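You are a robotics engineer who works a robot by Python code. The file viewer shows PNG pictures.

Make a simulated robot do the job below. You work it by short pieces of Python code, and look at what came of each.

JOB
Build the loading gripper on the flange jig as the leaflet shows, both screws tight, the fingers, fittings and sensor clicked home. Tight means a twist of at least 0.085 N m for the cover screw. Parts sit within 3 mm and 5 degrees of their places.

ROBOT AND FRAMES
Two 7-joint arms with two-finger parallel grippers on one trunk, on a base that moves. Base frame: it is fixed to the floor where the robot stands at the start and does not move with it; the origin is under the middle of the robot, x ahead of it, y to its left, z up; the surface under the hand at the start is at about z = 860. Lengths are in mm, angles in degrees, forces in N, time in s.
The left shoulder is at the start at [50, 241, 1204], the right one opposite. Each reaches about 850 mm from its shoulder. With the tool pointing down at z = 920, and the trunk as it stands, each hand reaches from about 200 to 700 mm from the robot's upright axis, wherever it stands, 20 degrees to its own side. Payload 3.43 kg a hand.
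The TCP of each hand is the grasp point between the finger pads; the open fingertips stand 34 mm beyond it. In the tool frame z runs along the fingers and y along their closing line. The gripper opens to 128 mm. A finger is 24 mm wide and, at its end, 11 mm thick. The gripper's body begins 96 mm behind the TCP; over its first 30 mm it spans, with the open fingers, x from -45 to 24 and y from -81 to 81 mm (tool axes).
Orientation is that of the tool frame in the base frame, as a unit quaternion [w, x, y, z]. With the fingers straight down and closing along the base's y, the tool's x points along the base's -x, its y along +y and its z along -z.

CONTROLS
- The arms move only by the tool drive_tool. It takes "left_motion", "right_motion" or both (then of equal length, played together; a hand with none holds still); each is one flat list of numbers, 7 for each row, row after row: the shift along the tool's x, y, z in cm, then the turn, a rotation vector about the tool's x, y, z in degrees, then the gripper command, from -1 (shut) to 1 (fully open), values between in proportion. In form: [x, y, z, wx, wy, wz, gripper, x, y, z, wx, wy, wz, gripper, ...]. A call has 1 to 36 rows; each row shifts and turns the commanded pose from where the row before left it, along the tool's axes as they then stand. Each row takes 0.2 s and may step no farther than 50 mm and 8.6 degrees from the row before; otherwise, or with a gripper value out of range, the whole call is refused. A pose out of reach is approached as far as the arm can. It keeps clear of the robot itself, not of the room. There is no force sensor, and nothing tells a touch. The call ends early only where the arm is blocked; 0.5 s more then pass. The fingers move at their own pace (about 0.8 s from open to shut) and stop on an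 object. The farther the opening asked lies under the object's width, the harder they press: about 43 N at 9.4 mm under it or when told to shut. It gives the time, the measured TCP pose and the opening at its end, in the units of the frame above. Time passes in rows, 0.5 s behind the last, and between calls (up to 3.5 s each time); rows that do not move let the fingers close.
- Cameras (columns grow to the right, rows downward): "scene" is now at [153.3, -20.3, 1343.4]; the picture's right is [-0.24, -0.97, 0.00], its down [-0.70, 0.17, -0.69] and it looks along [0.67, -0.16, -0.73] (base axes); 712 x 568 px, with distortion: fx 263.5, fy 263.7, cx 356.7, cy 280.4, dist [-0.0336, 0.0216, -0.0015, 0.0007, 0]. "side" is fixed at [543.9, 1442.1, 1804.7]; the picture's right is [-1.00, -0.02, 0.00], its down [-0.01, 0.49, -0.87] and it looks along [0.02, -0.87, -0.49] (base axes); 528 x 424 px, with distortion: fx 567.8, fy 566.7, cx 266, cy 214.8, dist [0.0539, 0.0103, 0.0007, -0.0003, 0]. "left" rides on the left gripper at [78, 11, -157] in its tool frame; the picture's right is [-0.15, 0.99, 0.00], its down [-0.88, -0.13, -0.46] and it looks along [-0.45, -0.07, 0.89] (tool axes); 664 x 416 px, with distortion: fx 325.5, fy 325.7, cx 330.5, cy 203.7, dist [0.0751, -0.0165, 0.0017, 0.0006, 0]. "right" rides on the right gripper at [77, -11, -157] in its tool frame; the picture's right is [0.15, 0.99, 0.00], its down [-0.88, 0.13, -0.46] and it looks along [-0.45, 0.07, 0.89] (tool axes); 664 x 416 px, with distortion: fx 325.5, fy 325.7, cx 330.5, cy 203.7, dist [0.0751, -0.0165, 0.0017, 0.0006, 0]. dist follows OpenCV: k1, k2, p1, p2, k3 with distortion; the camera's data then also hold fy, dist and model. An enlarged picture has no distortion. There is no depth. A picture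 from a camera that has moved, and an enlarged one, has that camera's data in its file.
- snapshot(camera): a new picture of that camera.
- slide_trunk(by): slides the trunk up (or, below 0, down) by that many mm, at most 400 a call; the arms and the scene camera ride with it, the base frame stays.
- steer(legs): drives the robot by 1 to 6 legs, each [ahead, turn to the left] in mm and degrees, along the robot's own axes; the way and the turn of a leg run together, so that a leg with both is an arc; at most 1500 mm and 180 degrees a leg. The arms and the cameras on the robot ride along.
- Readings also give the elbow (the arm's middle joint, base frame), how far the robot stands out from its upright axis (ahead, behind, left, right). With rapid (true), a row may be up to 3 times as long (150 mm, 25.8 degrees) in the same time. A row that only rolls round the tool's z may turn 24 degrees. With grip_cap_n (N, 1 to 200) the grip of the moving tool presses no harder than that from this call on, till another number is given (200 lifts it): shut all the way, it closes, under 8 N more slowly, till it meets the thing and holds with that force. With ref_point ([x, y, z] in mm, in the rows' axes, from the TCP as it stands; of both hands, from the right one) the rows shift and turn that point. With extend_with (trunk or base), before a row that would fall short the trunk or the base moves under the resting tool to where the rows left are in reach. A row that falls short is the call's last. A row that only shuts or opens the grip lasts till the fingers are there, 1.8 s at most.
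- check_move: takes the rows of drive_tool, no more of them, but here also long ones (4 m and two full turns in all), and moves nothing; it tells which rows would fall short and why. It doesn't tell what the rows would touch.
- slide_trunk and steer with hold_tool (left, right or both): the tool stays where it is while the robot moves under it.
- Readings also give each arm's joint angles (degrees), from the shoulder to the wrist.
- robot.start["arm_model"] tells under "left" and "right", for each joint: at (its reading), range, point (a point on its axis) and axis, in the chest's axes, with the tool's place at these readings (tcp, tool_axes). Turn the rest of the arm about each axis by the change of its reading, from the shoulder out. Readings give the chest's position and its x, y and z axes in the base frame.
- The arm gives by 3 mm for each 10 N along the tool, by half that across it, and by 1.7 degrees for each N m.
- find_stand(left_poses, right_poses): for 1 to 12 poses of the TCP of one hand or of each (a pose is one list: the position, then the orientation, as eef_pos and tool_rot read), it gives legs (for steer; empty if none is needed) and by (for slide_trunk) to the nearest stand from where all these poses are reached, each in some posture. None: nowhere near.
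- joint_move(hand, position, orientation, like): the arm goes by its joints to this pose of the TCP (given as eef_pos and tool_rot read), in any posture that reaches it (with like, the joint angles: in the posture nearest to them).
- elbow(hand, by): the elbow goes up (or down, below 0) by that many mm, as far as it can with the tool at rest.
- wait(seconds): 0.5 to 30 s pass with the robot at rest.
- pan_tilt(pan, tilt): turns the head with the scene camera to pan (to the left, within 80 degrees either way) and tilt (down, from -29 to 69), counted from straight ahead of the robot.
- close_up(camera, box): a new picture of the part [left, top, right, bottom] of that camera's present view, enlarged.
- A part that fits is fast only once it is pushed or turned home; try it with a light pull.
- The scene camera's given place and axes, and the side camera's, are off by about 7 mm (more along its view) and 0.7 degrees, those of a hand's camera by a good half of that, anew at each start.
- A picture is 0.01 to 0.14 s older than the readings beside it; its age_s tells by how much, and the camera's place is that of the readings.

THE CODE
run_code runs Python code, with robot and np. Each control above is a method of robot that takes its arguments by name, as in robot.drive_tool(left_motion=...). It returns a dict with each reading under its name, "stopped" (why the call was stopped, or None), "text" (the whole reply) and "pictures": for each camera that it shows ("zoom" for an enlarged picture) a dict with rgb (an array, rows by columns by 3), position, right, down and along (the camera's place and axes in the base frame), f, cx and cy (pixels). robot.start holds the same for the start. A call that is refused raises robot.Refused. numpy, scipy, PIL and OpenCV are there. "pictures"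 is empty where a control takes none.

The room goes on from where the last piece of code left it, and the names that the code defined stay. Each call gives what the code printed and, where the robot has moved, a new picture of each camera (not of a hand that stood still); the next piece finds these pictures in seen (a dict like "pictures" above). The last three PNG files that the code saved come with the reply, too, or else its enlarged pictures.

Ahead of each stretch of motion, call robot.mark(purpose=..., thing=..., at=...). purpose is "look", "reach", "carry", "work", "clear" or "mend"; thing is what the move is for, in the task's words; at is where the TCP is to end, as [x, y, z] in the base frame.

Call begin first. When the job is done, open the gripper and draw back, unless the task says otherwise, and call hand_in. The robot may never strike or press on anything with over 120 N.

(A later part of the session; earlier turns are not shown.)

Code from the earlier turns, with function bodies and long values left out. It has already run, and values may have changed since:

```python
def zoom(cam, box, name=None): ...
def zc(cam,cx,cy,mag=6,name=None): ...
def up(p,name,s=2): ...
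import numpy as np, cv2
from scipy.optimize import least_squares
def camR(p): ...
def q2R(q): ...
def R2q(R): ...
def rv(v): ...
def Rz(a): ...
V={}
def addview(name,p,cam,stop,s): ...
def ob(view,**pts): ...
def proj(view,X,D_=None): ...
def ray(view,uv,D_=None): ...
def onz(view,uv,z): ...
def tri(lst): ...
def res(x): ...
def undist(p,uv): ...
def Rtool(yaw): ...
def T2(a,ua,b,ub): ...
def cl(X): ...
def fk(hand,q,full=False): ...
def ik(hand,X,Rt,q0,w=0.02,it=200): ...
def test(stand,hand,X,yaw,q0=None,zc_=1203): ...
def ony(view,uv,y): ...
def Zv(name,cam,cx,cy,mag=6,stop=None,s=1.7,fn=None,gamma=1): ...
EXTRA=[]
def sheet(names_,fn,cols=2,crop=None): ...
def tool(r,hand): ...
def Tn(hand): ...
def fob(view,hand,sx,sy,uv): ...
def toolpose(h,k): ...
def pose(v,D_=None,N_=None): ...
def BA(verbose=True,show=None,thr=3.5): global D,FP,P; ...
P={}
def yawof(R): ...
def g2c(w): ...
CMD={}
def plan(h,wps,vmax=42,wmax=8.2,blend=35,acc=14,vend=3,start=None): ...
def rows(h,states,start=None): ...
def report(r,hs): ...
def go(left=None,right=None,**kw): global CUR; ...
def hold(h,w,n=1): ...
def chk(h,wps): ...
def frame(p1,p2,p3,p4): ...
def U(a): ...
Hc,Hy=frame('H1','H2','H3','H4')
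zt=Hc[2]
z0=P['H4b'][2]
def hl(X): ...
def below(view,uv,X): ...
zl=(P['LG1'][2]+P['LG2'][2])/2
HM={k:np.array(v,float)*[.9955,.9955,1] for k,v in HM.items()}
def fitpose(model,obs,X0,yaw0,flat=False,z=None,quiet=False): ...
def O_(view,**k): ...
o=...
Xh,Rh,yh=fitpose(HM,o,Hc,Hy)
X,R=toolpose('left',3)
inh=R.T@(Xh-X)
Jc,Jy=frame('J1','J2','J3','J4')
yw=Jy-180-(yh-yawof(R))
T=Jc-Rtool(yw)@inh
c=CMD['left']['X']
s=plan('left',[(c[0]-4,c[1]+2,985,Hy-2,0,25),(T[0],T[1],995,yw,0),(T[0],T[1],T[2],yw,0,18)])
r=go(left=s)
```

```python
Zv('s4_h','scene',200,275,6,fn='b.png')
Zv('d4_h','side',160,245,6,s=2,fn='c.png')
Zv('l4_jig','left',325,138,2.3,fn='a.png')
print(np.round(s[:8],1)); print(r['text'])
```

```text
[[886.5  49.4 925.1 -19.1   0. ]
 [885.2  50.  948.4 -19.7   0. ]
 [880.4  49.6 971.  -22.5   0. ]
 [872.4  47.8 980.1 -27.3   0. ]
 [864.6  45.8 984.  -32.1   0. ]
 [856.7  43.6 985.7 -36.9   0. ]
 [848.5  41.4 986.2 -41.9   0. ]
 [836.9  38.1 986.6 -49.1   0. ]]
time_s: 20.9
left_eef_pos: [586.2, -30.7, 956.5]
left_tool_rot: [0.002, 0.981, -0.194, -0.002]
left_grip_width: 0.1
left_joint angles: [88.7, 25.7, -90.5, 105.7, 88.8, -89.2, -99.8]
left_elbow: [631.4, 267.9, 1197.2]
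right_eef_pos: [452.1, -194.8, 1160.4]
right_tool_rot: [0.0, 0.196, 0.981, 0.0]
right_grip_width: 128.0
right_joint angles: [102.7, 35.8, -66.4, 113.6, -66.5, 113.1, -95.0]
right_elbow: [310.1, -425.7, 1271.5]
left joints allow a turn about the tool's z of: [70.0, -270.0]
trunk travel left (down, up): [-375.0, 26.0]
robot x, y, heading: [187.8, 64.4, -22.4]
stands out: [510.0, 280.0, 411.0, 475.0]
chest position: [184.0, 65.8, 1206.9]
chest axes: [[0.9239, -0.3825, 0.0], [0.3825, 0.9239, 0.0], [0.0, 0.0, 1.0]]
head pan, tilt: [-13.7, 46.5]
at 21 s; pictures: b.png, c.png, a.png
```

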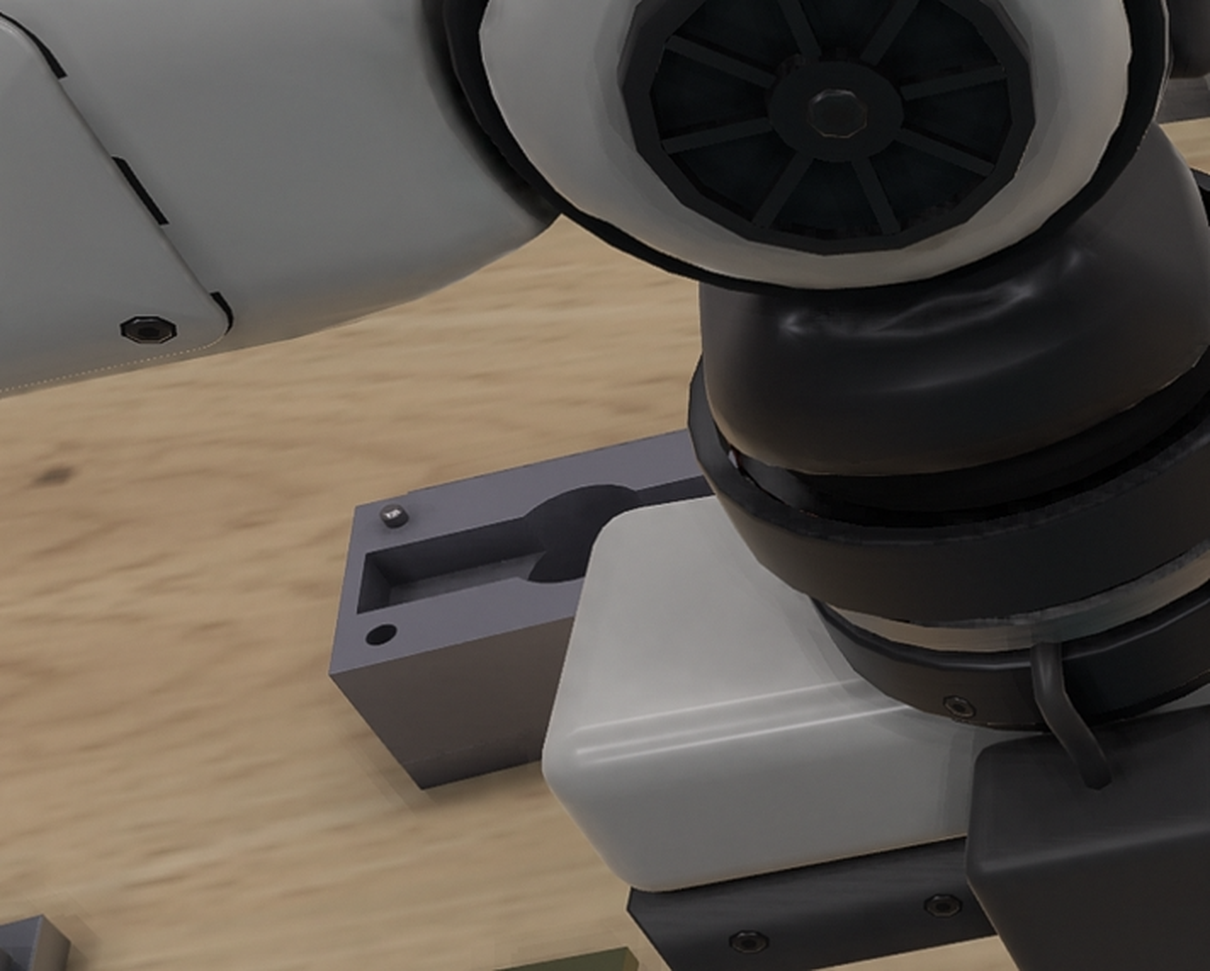

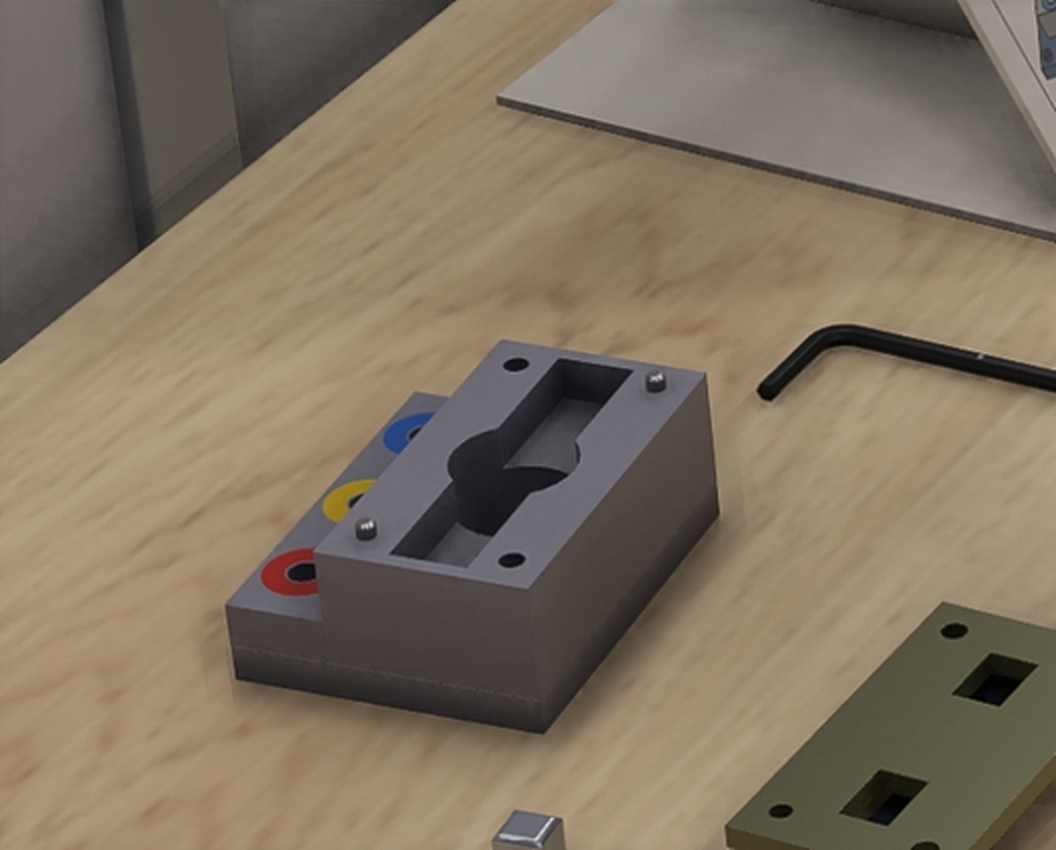

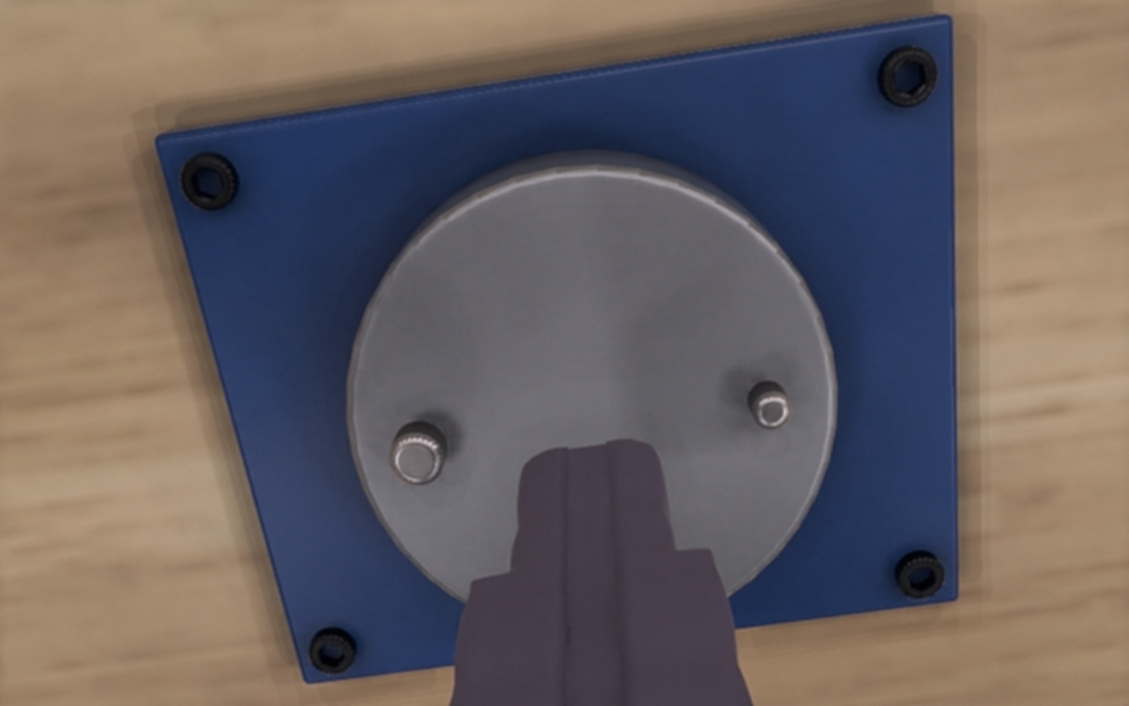

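```python
ob('l4_jig',J1=(207,182),J2=(908,76),J3=(333,652),J4=(921,576),PB=(416,463),PS=(771,412))
BA(show=['J1','J2','J3','J4','PB','PS'])
o=O_('d4_h',H1=(315,553),H2=(501,340),H3=(528,589),H4=(706,373),H3b=(544,733),H4b=(719,515),HS2=(516,365),HS3=(511,560),LG1=(226,605),LG2=(415,392),LG1b=(236,679))
Xh,Rh,yh=fitpose(HM,o,Hc,Hy,flat=True,z=P['H1'][2])
X,R=toolpose('left',4); print('tool-cmd',X-CMD['left']['X'],yawof(R)-CMD['left']['yaw'])
G=Xh+U(yh)*4
chk('left',[(700,0,990,-130,128),(G[0],G[1],985,yh,128),(G[0],G[1],899,yh,128)])
```

```text
scene [-1.46  2.57 -1.74  0.03 -0.38 -0.02] sd [0.74 0.79 0.88 0.09 0.08 0.08]
side [ 3.28  2.67  5.28 -0.27  0.05  0.38] sd [2.32 2.23 2.01 0.07 0.08 0.06]
left [-3.37 -0.91  0.2   0.4   0.41  0.03] sd [0.39 0.4  0.5  0.09 0.09 0.07]
right [ 0.71  2.05 10.28  0.07  0.02 -0.11] sd [0.37 0.39 0.59 0.09 0.08 0.07]
rms 0.7505129774816087 FP [11.77  0.94 33.96] [0.11 0.14 0.3 ]
('left', 2) [ 0.13 -0.85 -0.78  0.02 -0.05  0.02] [-0.34  0.68  0.97 -0.01  0.04 -0.01]
('left', 4) [ 0.15 -0.24  1.71  0.08 -0.03  0.02] [ 0.11  0.52 -0.6  -0.04  0.05 -0.04]
  big ('s1_cov', 'PT') [ 0.75 -3.53]
J1 [658.99   6.9  872.45] [0.31 0.31 0.59]
J2 [ 610.82 -109.48  872.52] [0.31 0.31 0.59]
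J3 [568.56  44.43 872.45] [0.29 0.3  0.58]
J4 [520.25 -71.94 872.41] [0.3  0.31 0.59]
PB [601.84  -2.97 896.82] [0.28 0.29 0.57]
PS [577.43 -61.94 896.67] [0.29 0.3  0.57]
fit [883.58  49.52 900.91] tilt [0. 0.] yaw -15.70 res [-0.8 -1.   0.3 -0.1 -0.4 -0.1 -0.2  0.2  0.4  0.3  0.7 -1.8  0.2  0.5  0.8  0.4 -0.6  1.  -0.1  1.3 -0.3 -0.8]
tool-cmd [-0.7   0.39  0.11] 359.96206560716246
every row is in reach
at 21 s; pictures: scene, side
```

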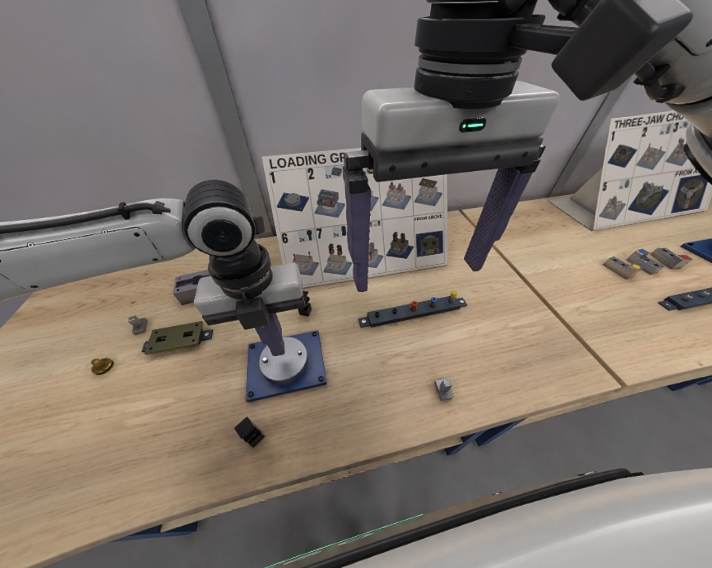

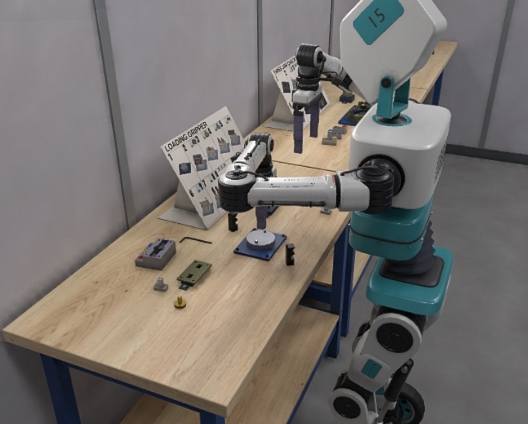

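```python
Hc2,Hy2=Xh,yh
G=Hc2+U(Hy2)*4+np.array([.9,1.0,0])
chk('left',[(G[0],G[1],985,Hy2-180,128),(G[0],G[1],900,Hy2-180,128)])
c=CMD['left']['X']; CMD['left']['w']=128.
robot.mark(purpose="mend", thing="housing", at=[float(G[0]),float(G[1]),900])
s=plan('left',[(c[0]+30,c[1]+20,990,-202,128),(G[0]-4,G[1],985,Hy2-180,128),(G[0],G[1],900,Hy2-180,128,22)]); print(len(s))
r=go(left=s)
Zv('l5_h','left',335,187,2.6,fn='a.png')
```

```text
every row is in reach
14
left t 24.3 pos [889.6  48.9 899.5] minus cmd [ 1.27 -0.54 -0.5 ] rot err [-0.21  0.14  0.07] grip 127.9 q [83.5, 6.8, -89.0, 10.9, 88.7, -83.7, -169.1]
chest [185.0, 65.1, 1202.5] stopped None
at 24 s; pictures: scene, left, side, a.png
```

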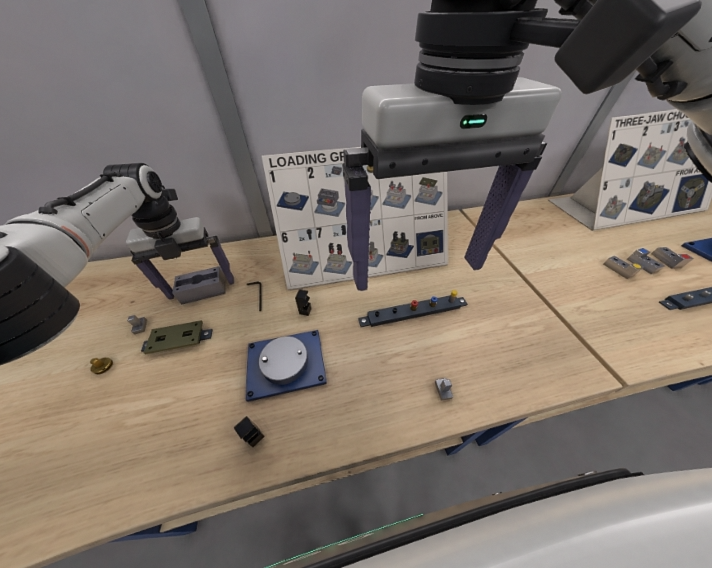

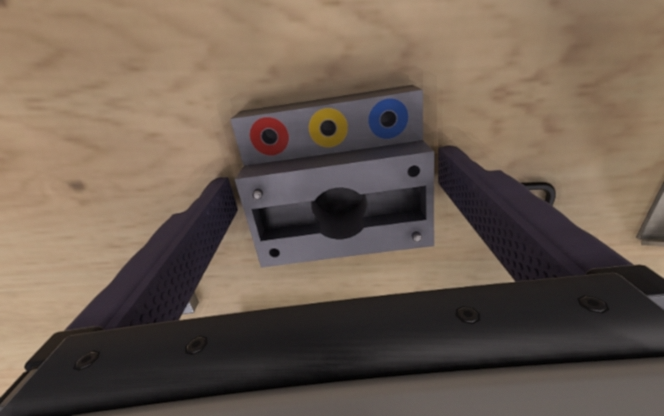

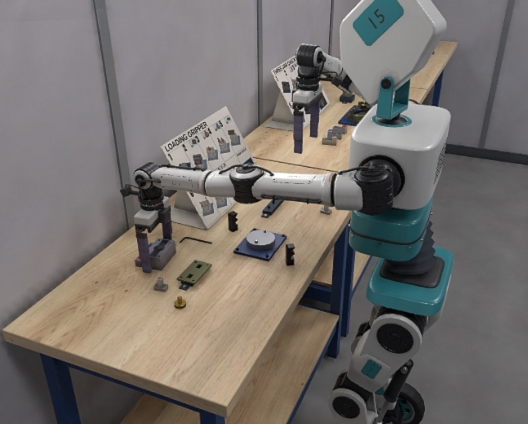

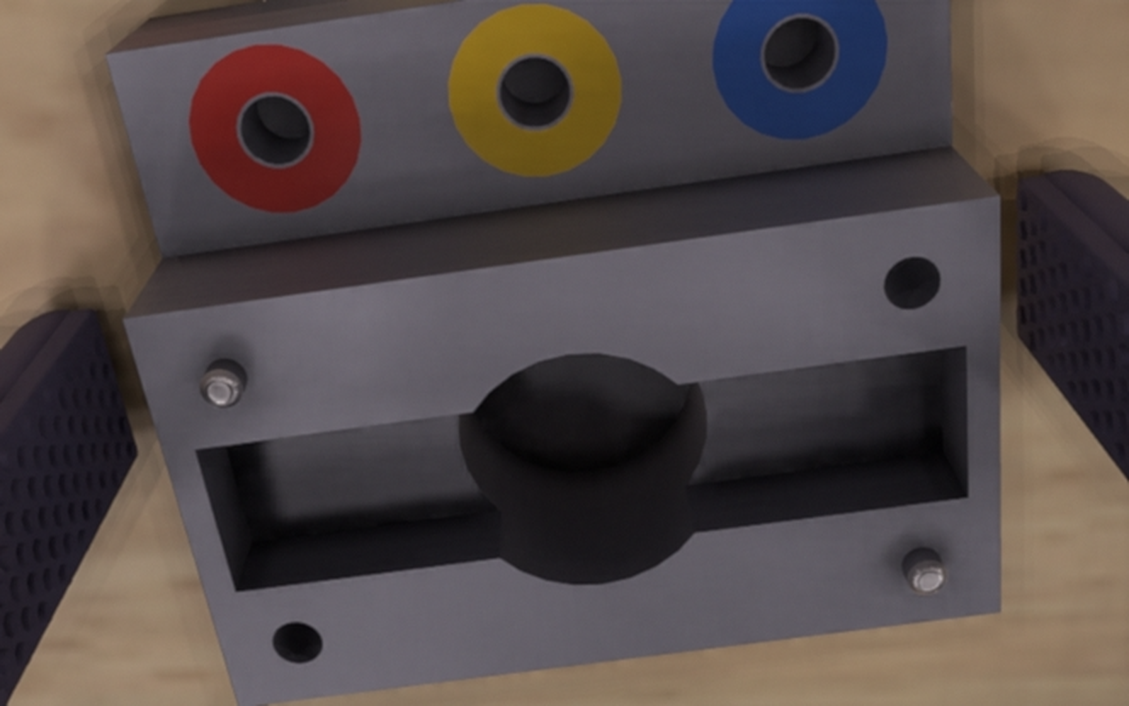

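```python
o=O_('l5_h',H1=(124,319),H2=(1000,195),H4=(1001,611),HS2=(912,282),HS3=(298,642),HP1=(219,392),HP4=(927,579),LG1=(107,54),PR=(276,130),PY=(535,92),PBl=(800,52))
Xh,Rh,yh=fitpose(HM,o,Hc2,Hy2); X,R=toolpose('left',5); inh=R.T@(Xh-X); print(inh,yh-yawof(R))
robot.mark(purpose="reach", thing="housing", at=[float(x) for x in CMD['left']['X']])
r=go(left=hold('left',0))
```

```text
fit [884.21  48.22 902.25] tilt [0.11 0.35] yaw -15.58 res [-0.3  1.1 -1.1  1.   0.4  2.2 -0.7  1.8  0.8  1.9  3.2 -1.3  0.7 -0.7 -0.3 -0.4  0.3 -2.  -0.6 -2.3 -2.3 -1.3]
[-5.01  2.12 -2.73] -179.95544896007274
left t 25.4 pos [889.5  49.3 899.5] minus cmd [ 1.17 -0.14 -0.5 ] rot err [-0.21  0.14  0.07] grip 99.6 q [84.2, 7.7, -94.7, 12.8, 94.2, -83.2, -168.2]
chest [184.9, 65.5, 1201.2] stopped None
at 25 s; pictures: scene, left, side
```

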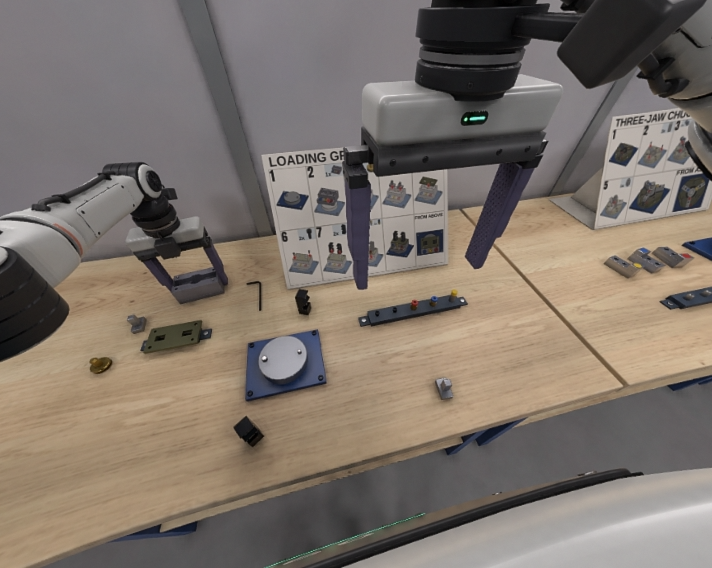

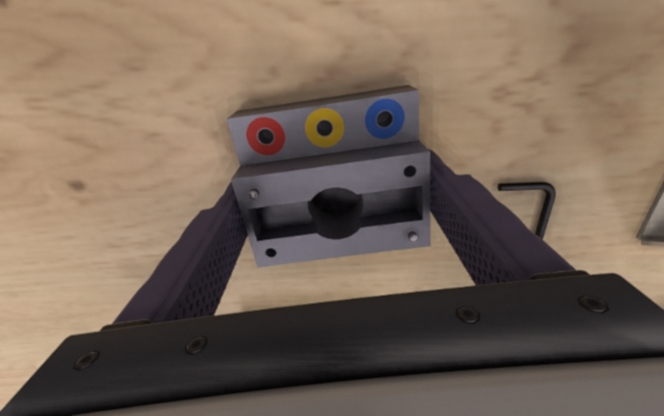

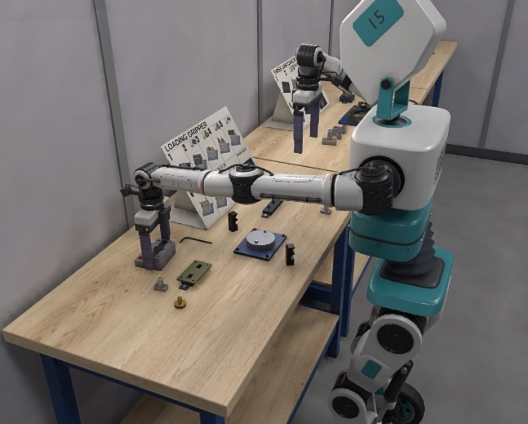

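```python
Zv('l6_h','left',335,178,2.2,fn='a.png')
c=CMD['left']
robot.mark(purpose="carry", thing="housing", at=[float(c['X'][0]),float(c['X'][1]),912])
r=go(left=plan('left',[(*c['X'][:2],912,c['yaw'],0,4)],vend=1.5))
Zv('l7_h','left',335,178,2.2,fn='b.png')
Zv('d7_h','side',160,245,6,s=2,fn='c.png')
```

```text
left t 26.5 pos [889.1  50.5 911. ] minus cmd [ 0.77  1.06 -1.  ] rot err [-0.08  0.24 -0.04] grip 99.6 q [85.5, 10.0, -94.4, 17.5, 93.8, -84.3, -165.7]
chest [185.0, 65.9, 1201.1] stopped None
at 27 s; pictures: scene, left, side, a.png, b.png, c.png
```

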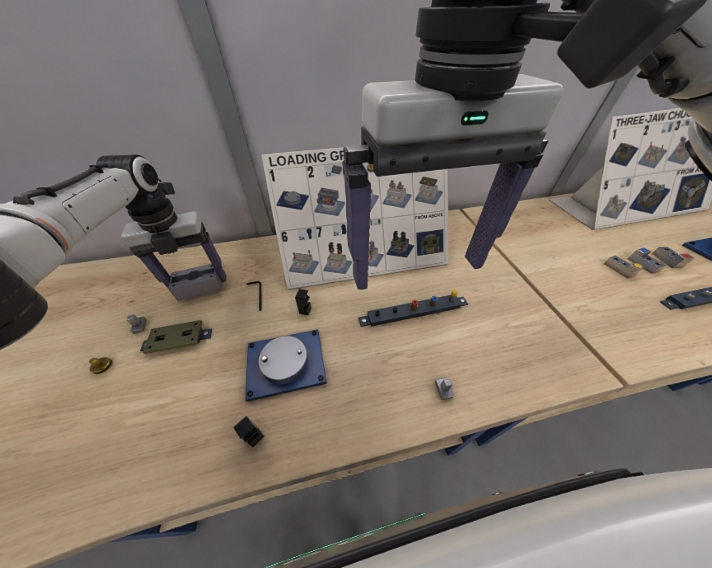

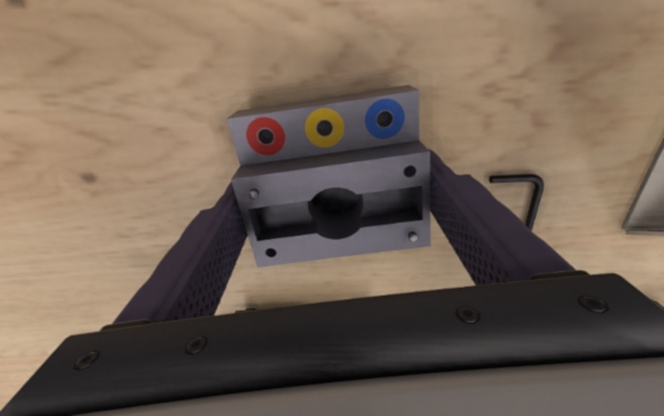

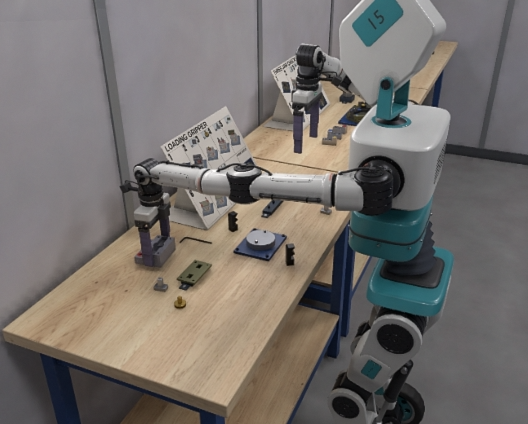

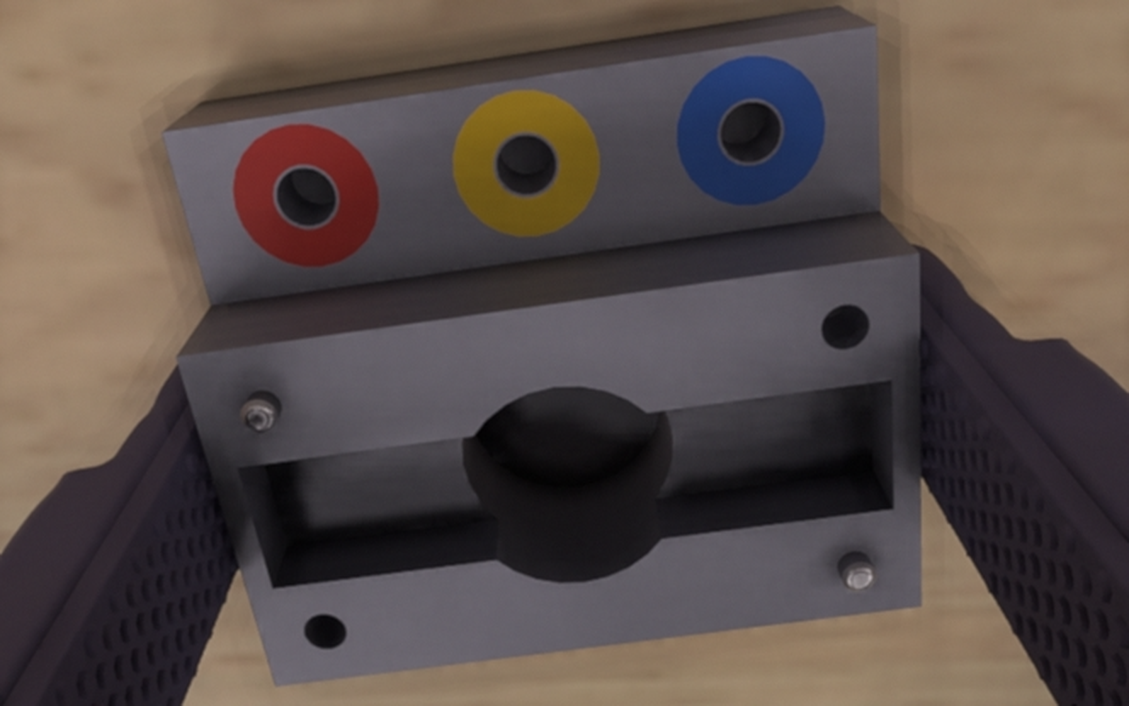

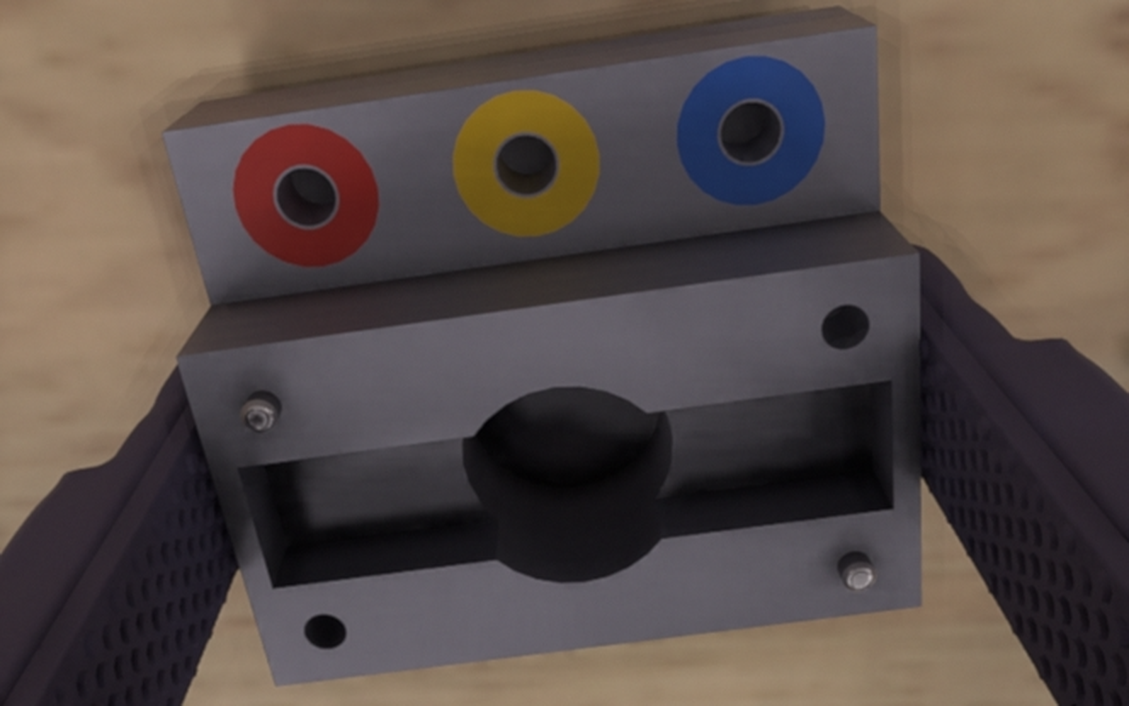

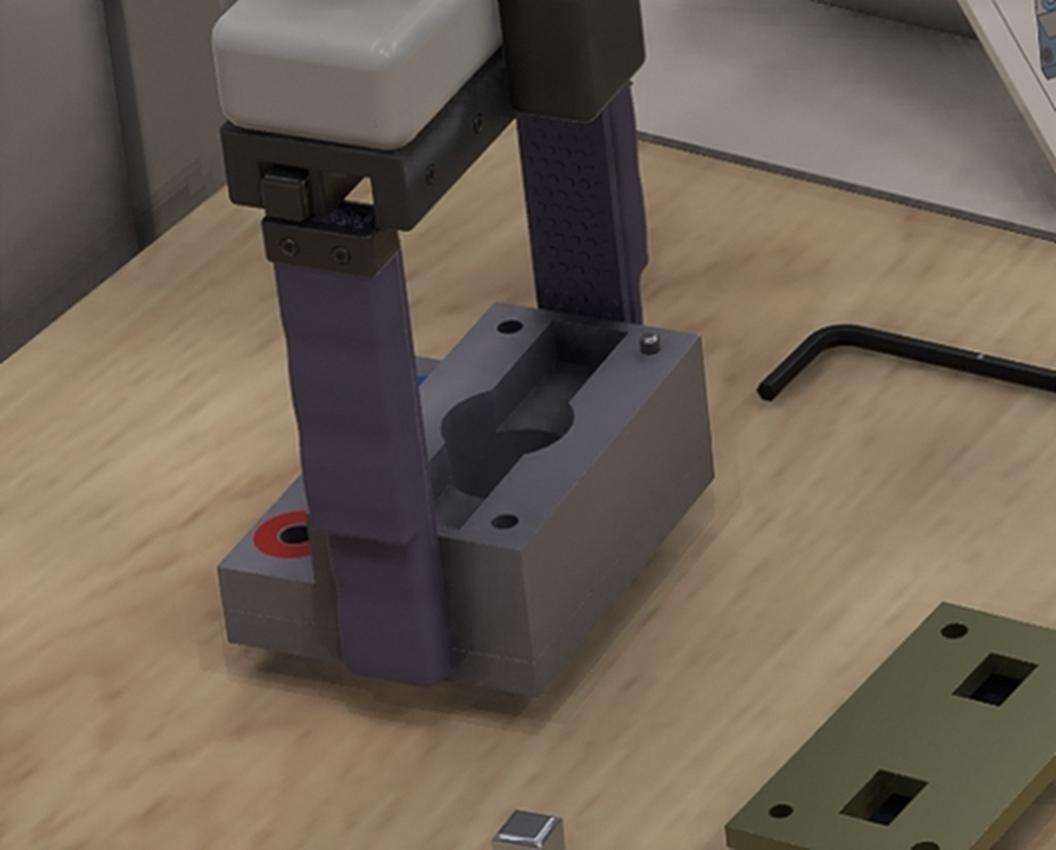

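```python
oH=dict(H1=(178,357),H2=(920,253),H3=(276,686),H4=(921,605),HS2=(845,326),HS3=(325,631),HP1=(257,419),HP4=(860,577),LG1=(164,132),LG2=(875,26),PR=(306,197),PY=(526,164),PBl=(751,131),LG1b=(204,102),LG2b=(838,7))
Xh,Rh,yh=fitpose(HM,O_('l7_h',**oH),Hc2,Hy2); X,R=toolpose('left',7); inh=R.T@(Xh-X); RinH=R.T@Rh; print(inh,yh-yawof(R))
Jc,Jy=frame('J1','J2','J3','J4'); Pc=(P['PB']+P['PS'])/2; print(Jc,Jy,Pc,np.degrees(np.arctan2(*(P['PB']-P['PS'])[1::-1]))-90)
yw=Jy-((yh-yawof(R)+180)); T=Jc-Rtool(yw)@inh; T[2]=P['PB'][2]+6+41.3+inh[2]; print(T,yw)
_plan0=plan
def plan(h,wps,**k):
    # the opening changes in one step, at the start of the leg that asks for it
    c=k.get('start') or CMD[h]; ws=[w[4] for w in wps]
    s=_plan0(h,[(*w[:4],i+1,*w[5:]) for i,w in enumerate(wps)],**dict(k,start=dict(c,w=0.)))
    s[:,4]=[ws[int(np.clip(np.ceil(v-1e-6)-1,0,len(ws)-1))] for v in s[:,4]]
    return s
c=CMD['left']['X']
robot.mark(purpose="carry", thing="housing", at=[float(x) for x in T])
s=plan('left',[(c[0]-12,c[1]+2,972,CMD['left']['yaw']+5,0,20),(T[0],T[1],980,yw,0),(T[0],T[1],T[2],yw,0,16)]); print(len(s))
r=go(left=s)
Zv('l8_h','left',335,168,1.9,fn='a.png')
```

```text
fit [884.42  51.66 913.48] tilt [0.24 0.56] yaw -15.81 res [-0.6  0.1 -1.9  0.6  0.5  1.2  0.7  2.2 -0.8  1.7  1.5  0.9  3.7 -2.  -1.2  0.3  0.1 -0.4 -0.7 -1.1  1.8 -2.1  0.3 -1.1 -1.9 -0.7 -3.3  1.2  2.
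 -0.5]
[-4.83  0.16 -2.46] -180.0689533568972
[589.66 -32.52 872.46] -22.52026443806846 [589.63 -32.45 896.74] -22.484769369514296
[585.13 -30.83 941.65] -22.451311081171262
28
left t 32.6 pos [584.6 -29.9 941. ] minus cmd [-0.53  0.93 -0.65] rot err [-0.25 -0.07 -0.51] grip 99.6 q [87.7, 25.8, -92.3, 106.4, 87.0, -87.3, 80.3]
chest [183.8, 65.6, 1203.6] stopped None
at 33 s; pictures: scene, left, side, a.png
```

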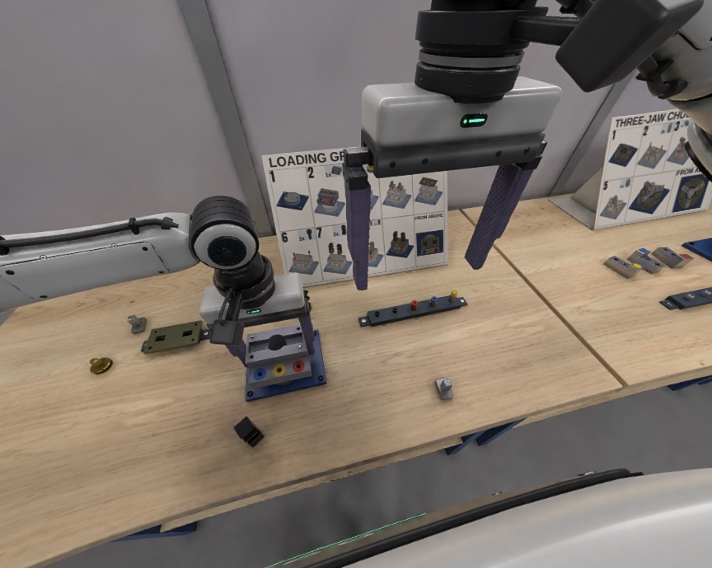

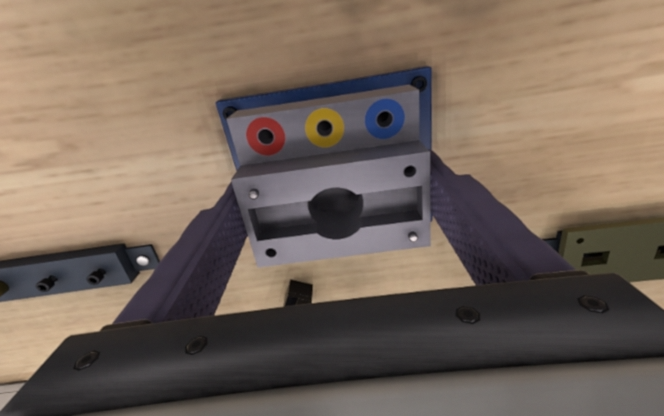

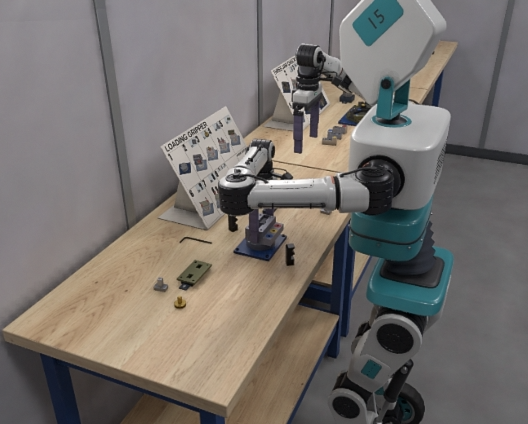

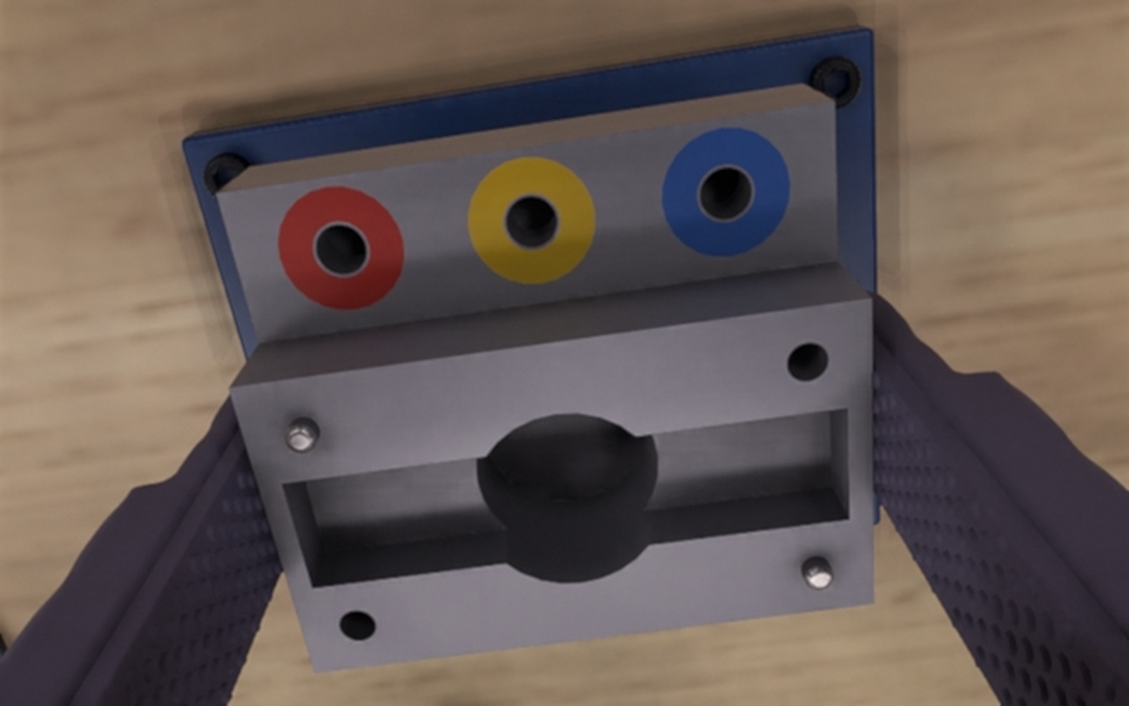

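```python
Zv('s8_h','scene',285,363,6,fn='a.png')
Zv('d8_h','side',262,235,6,s=2,fn='b.png')
Zv('l8_r','left',95,265,4.5,s=1);Zv('l8_c','left',600,245,5,s=1);Zv('l8_j3','left',412,85,6,s=1,gamma=.6);Zv('l8_j4','left',240,112,6,s=1,gamma=.6)
sheet(['l8_r','l8_c','l8_j4','l8_j3'],'c.png'); print(V['l8_r']['im'].size,V['l8_c']['im'].size,V['l8_j3']['im'].size)
```

```text
(664, 415) (664, 415) (664, 415)
at 33 s; pictures: a.png, b.png, c.png
```

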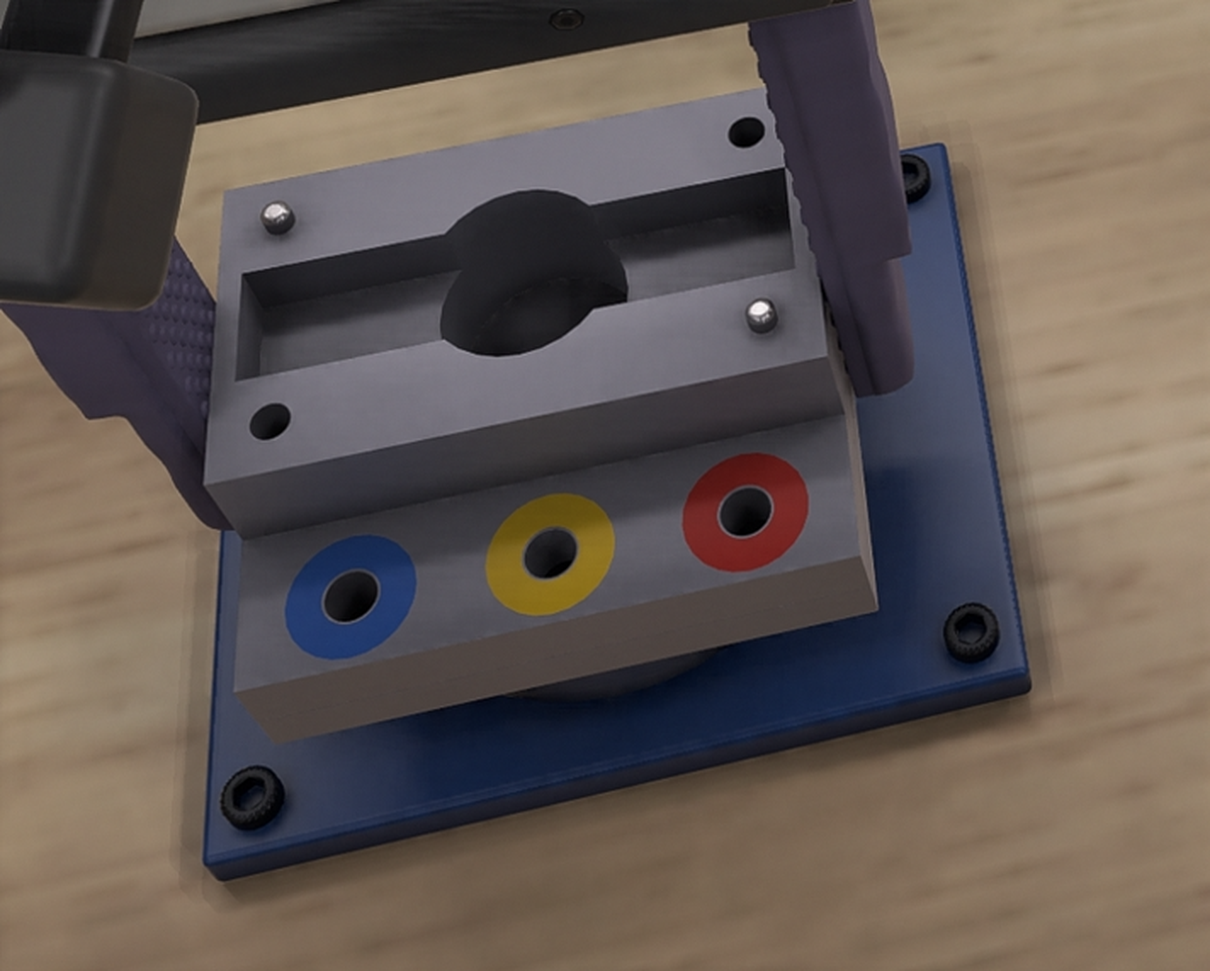

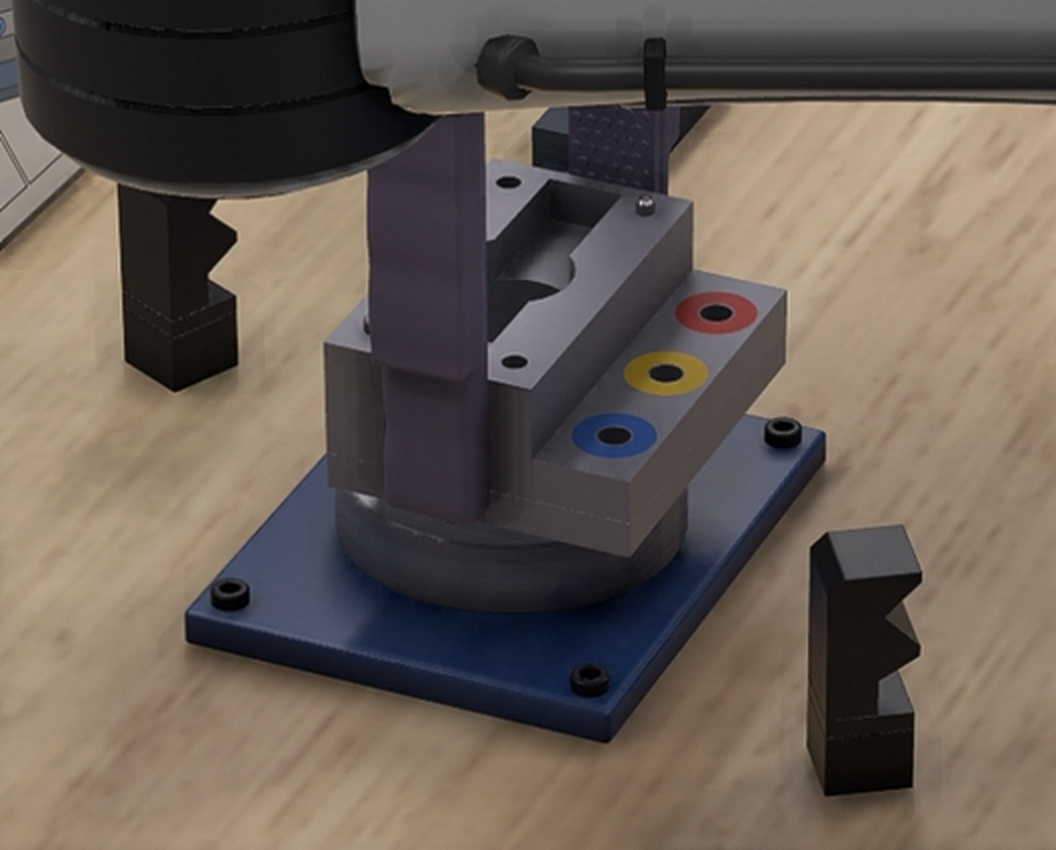

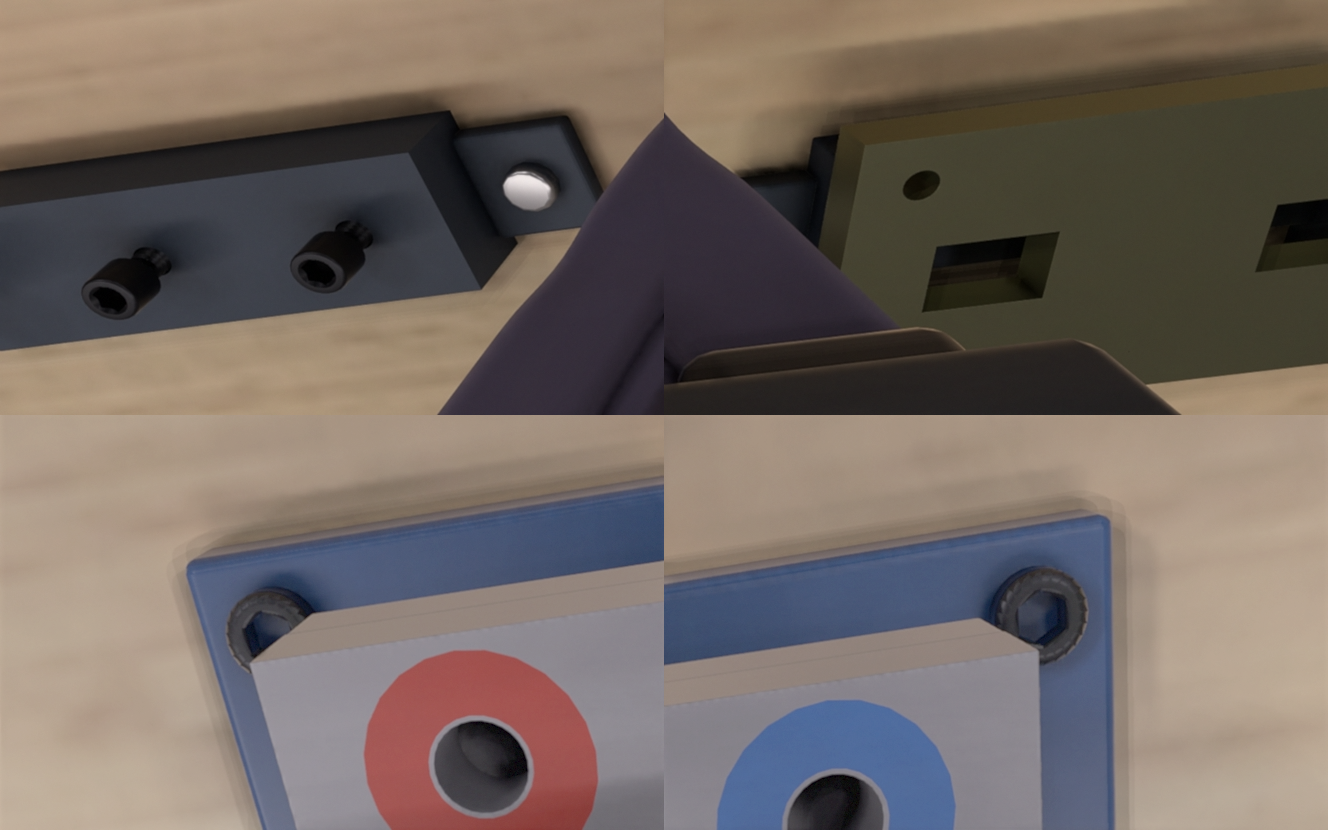

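```python
def ob8(view,suf,**k): ob(view,**{n+suf:v for n,v in k.items()})
ob('l8_r',S2=(107,297),S1=(315,270),RL=(528,189)); ob('l8_c',CVn1=(921-664,185),CV4=(862-664,143))
ob('l8_j4',J4=(268,636-415)); ob('l8_j3',J3=(1043-664,617-415))
ob('s8_h',J3=(251,794),J4=(971,628)); ob('d8_h',J1=(230,588),J3=(590,674),J4=(783,427))
ob8('l8_h','_8',H1=(230,388),H2=(873,296),H3=(316,672),H4=(873,602),HS2=(808,361),HS3=(358,625),LG1=(217,193),LG2=(835,101),PR=(341,249),PY=(531,221),PBl=(726,193),LG1b=(251,166),LG2b=(803,84))
ob8('s8_h','_8',H1=(828,356),H2=(205,486),H4=(224,190),HS2=(270,421),HS3=(746,132),LG1=(861,556),LG2=(234,693),PR=(746,511),PY=(550,553),PBl=(351,596),LG1b=(877,609),LG2b=(279,744))
ob8('d8_h','_8',H1=(693,201),H2=(530,389),H3=(495,160),H4=(325,344),HS2=(514,362),HS3=(508,182),LG1=(787,290),LG2=(630,483),PR=(716,313),PY=(665,373),PBl=(614,436),LG1b=(786,361),LG2b=(630,556))
def dist(a,b,d,s=.1): return lambda Pd:(np.linalg.norm(Pd[a]-Pd[b])-d)/s
EXTRA[:]=[dist('H1_8','H2_8',100),dist('H3_8','H4_8',100),dist('H1','H2',100),dist('H3','H4',100),dist('PR_8','PBl_8',64)]
BA(show=['J1','J2','J3','J4','PB','PS','H4b']+[n+'_8' for n in ['H1','H2','H3','H4','HS2','HS3','LG1','LG2','PR','PY','PBl','LG1b','LG2b']])
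Jc,Jy=frame('J1','J2','J3','J4'); print(Jc,Jy, np.linalg.norm(P['J1']-P['J2']),np.linalg.norm(P['J1']-P['J3']))
def jl(X): return np.array([(X-Jc)@U(Jy),(X-Jc)@U(Jy+90),X[2]])
for n in ['H1','H2','H3','H4','HS2','HS3','LG1','LG2','PR','PY','PBl','LG1b','LG2b']: print(n,jl(P[n+'_8']))
print('pins',jl(P['PB']),jl(P['PS']))
print('disc top',below('d_jig',(459,487),P['PB']-4.4*np.array([0.09,-1,0])))
X,R=toolpose('left',8); print('tool-cmd',X-CMD['left']['X'],yawof(R)-CMD['left']['yaw'])
```

```text
scene [-1.42  2.36 -2.17  0.01 -0.37 -0.01] sd [0.69 0.74 0.78 0.09 0.08 0.07]
side [ 0.87  3.9   2.81 -0.23  0.13  0.37] sd [2.06 2.07 1.66 0.07 0.07 0.06]
left [-3.59 -0.83  0.13  0.41  0.47  0.03] sd [0.32 0.35 0.48 0.08 0.07 0.06]
right [ 0.64  2.16 10.09  0.1   0.03 -0.07] sd [0.36 0.39 0.58 0.08 0.08 0.07]
rms 0.7634019930107377 FP [11.78  0.98 33.96] [0.11 0.14 0.3 ]
('left', 8) [ 0.01  0.01 -0.7   0.09 -0.01  0.09] [ 0.15 -0.17 -0.4  -0.03 -0.04  0.02]
  big ('s1_cov', 'PT') [ 0.76 -3.53]
  big ('s_rack', 'right', 1, -1) [-3.58  0.01]
J1 [659.03   6.97 872.42] [0.28 0.28 0.55]
J2 [ 610.75 -109.49  872.49] [0.29 0.28 0.55]
J3 [568.54  44.6  872.43] [0.26 0.26 0.53]
J4 [520.15 -71.92 872.41] [0.26 0.26 0.54]
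PB [601.82  -2.89 896.79] [0.27 0.26 0.54]
PS [577.36 -61.91 896.66] [0.27 0.27 0.54]
H4b [842.16  10.55 859.34] [0.39 0.38 0.64]
H1_8 [543.96 -66.75 942.64] [0.32 0.31 0.64]
H2_8 [582.79  25.39 942.2 ] [0.33 0.28 0.62]
H3_8 [595.28 -88.54 942.53] [0.43 0.38 0.7 ]
H4_8 [634.37   3.49 942.07] [0.39 0.31 0.64]
HS2_8 [587.22  12.68 942.42] [0.34 0.29 0.63]
HS3_8 [591.05 -75.87 942.9 ] [0.36 0.37 0.67]
LG1_8 [519.88 -56.65 922.53] [0.3  0.34 0.66]
LG2_8 [558.91  35.37 921.99] [0.31 0.29 0.62]
PR_8 [537.87 -44.79 922.79] [0.31 0.3  0.65]
PY_8 [550.36 -15.31 922.71] [0.31 0.31 0.65]
PBl_8 [562.88  14.14 922.38] [0.31 0.28 0.63]
LG1b_8 [519.94 -56.47 901.57] [0.31 0.35 0.68]
LG2b_8 [558.75  34.79 900.48] [0.31 0.3  0.63]
[589.62 -32.46 872.44] -22.542115308472077 126.06906439920802 97.99796099235157
H1 [-29.02 -49.17 942.64]
H2 [-28.48  50.82 942.2 ]
H3 [ 26.73 -49.62 942.53]
H4 [ 27.55  50.36 942.07]
HS2 [-19.52  40.77 942.42]
HS3 [ 17.96 -39.55 942.9 ]
LG1 [-55.14 -49.08 922.53]
LG2 [-54.36  50.88 921.99]
PR [-43.07 -31.23 922.79]
PY [-42.83   0.79 922.71]
PBl [-42.56  32.79 922.38]
LG1b [-55.14 -48.89 901.57]
LG2b [-54.29  50.28 900.48]
pins [ -0.07  31.99 896.79] [ -0.03 -31.9  896.66]
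disc top [601.83   1.53 888.91]
tool-cmd [-0.52  0.94 -1.36] -0.41137942842737374
at 33 s; pictures: none, as the robot has not moved
```

```python
c=CMD['left']; T=c['X']+0.8*U(Jy)-0.6*U(Jy+90); yw=c['yaw']+.38
robot.mark(purpose="carry", thing="housing", at=[float(T[0]),float(T[1]),928.3])
s=[[T[0],T[1],z,yw,0] for z in (940.5,938.8,936.8,934.6,932.4,930.4,929,928.3)]
r=go(left=s)
Zv('d9_h','side',262,235,6,s=2,fn='b.png'); Zv('s9_h','scene',285,363,6,fn='a.png')
```

```text
left t 34.2 pos [584.7 -30.5 928.8] minus cmd [-0.94  1.19  0.5 ] rot err [-0.13 -0.09 -0.41] grip 99.6 q [86.6, 25.6, -93.0, 106.0, 85.7, -86.5, 80.6]
chest [183.6, 65.6, 1203.7] stopped None
at 34 s; pictures: scene, left, side, b.png, a.png
```

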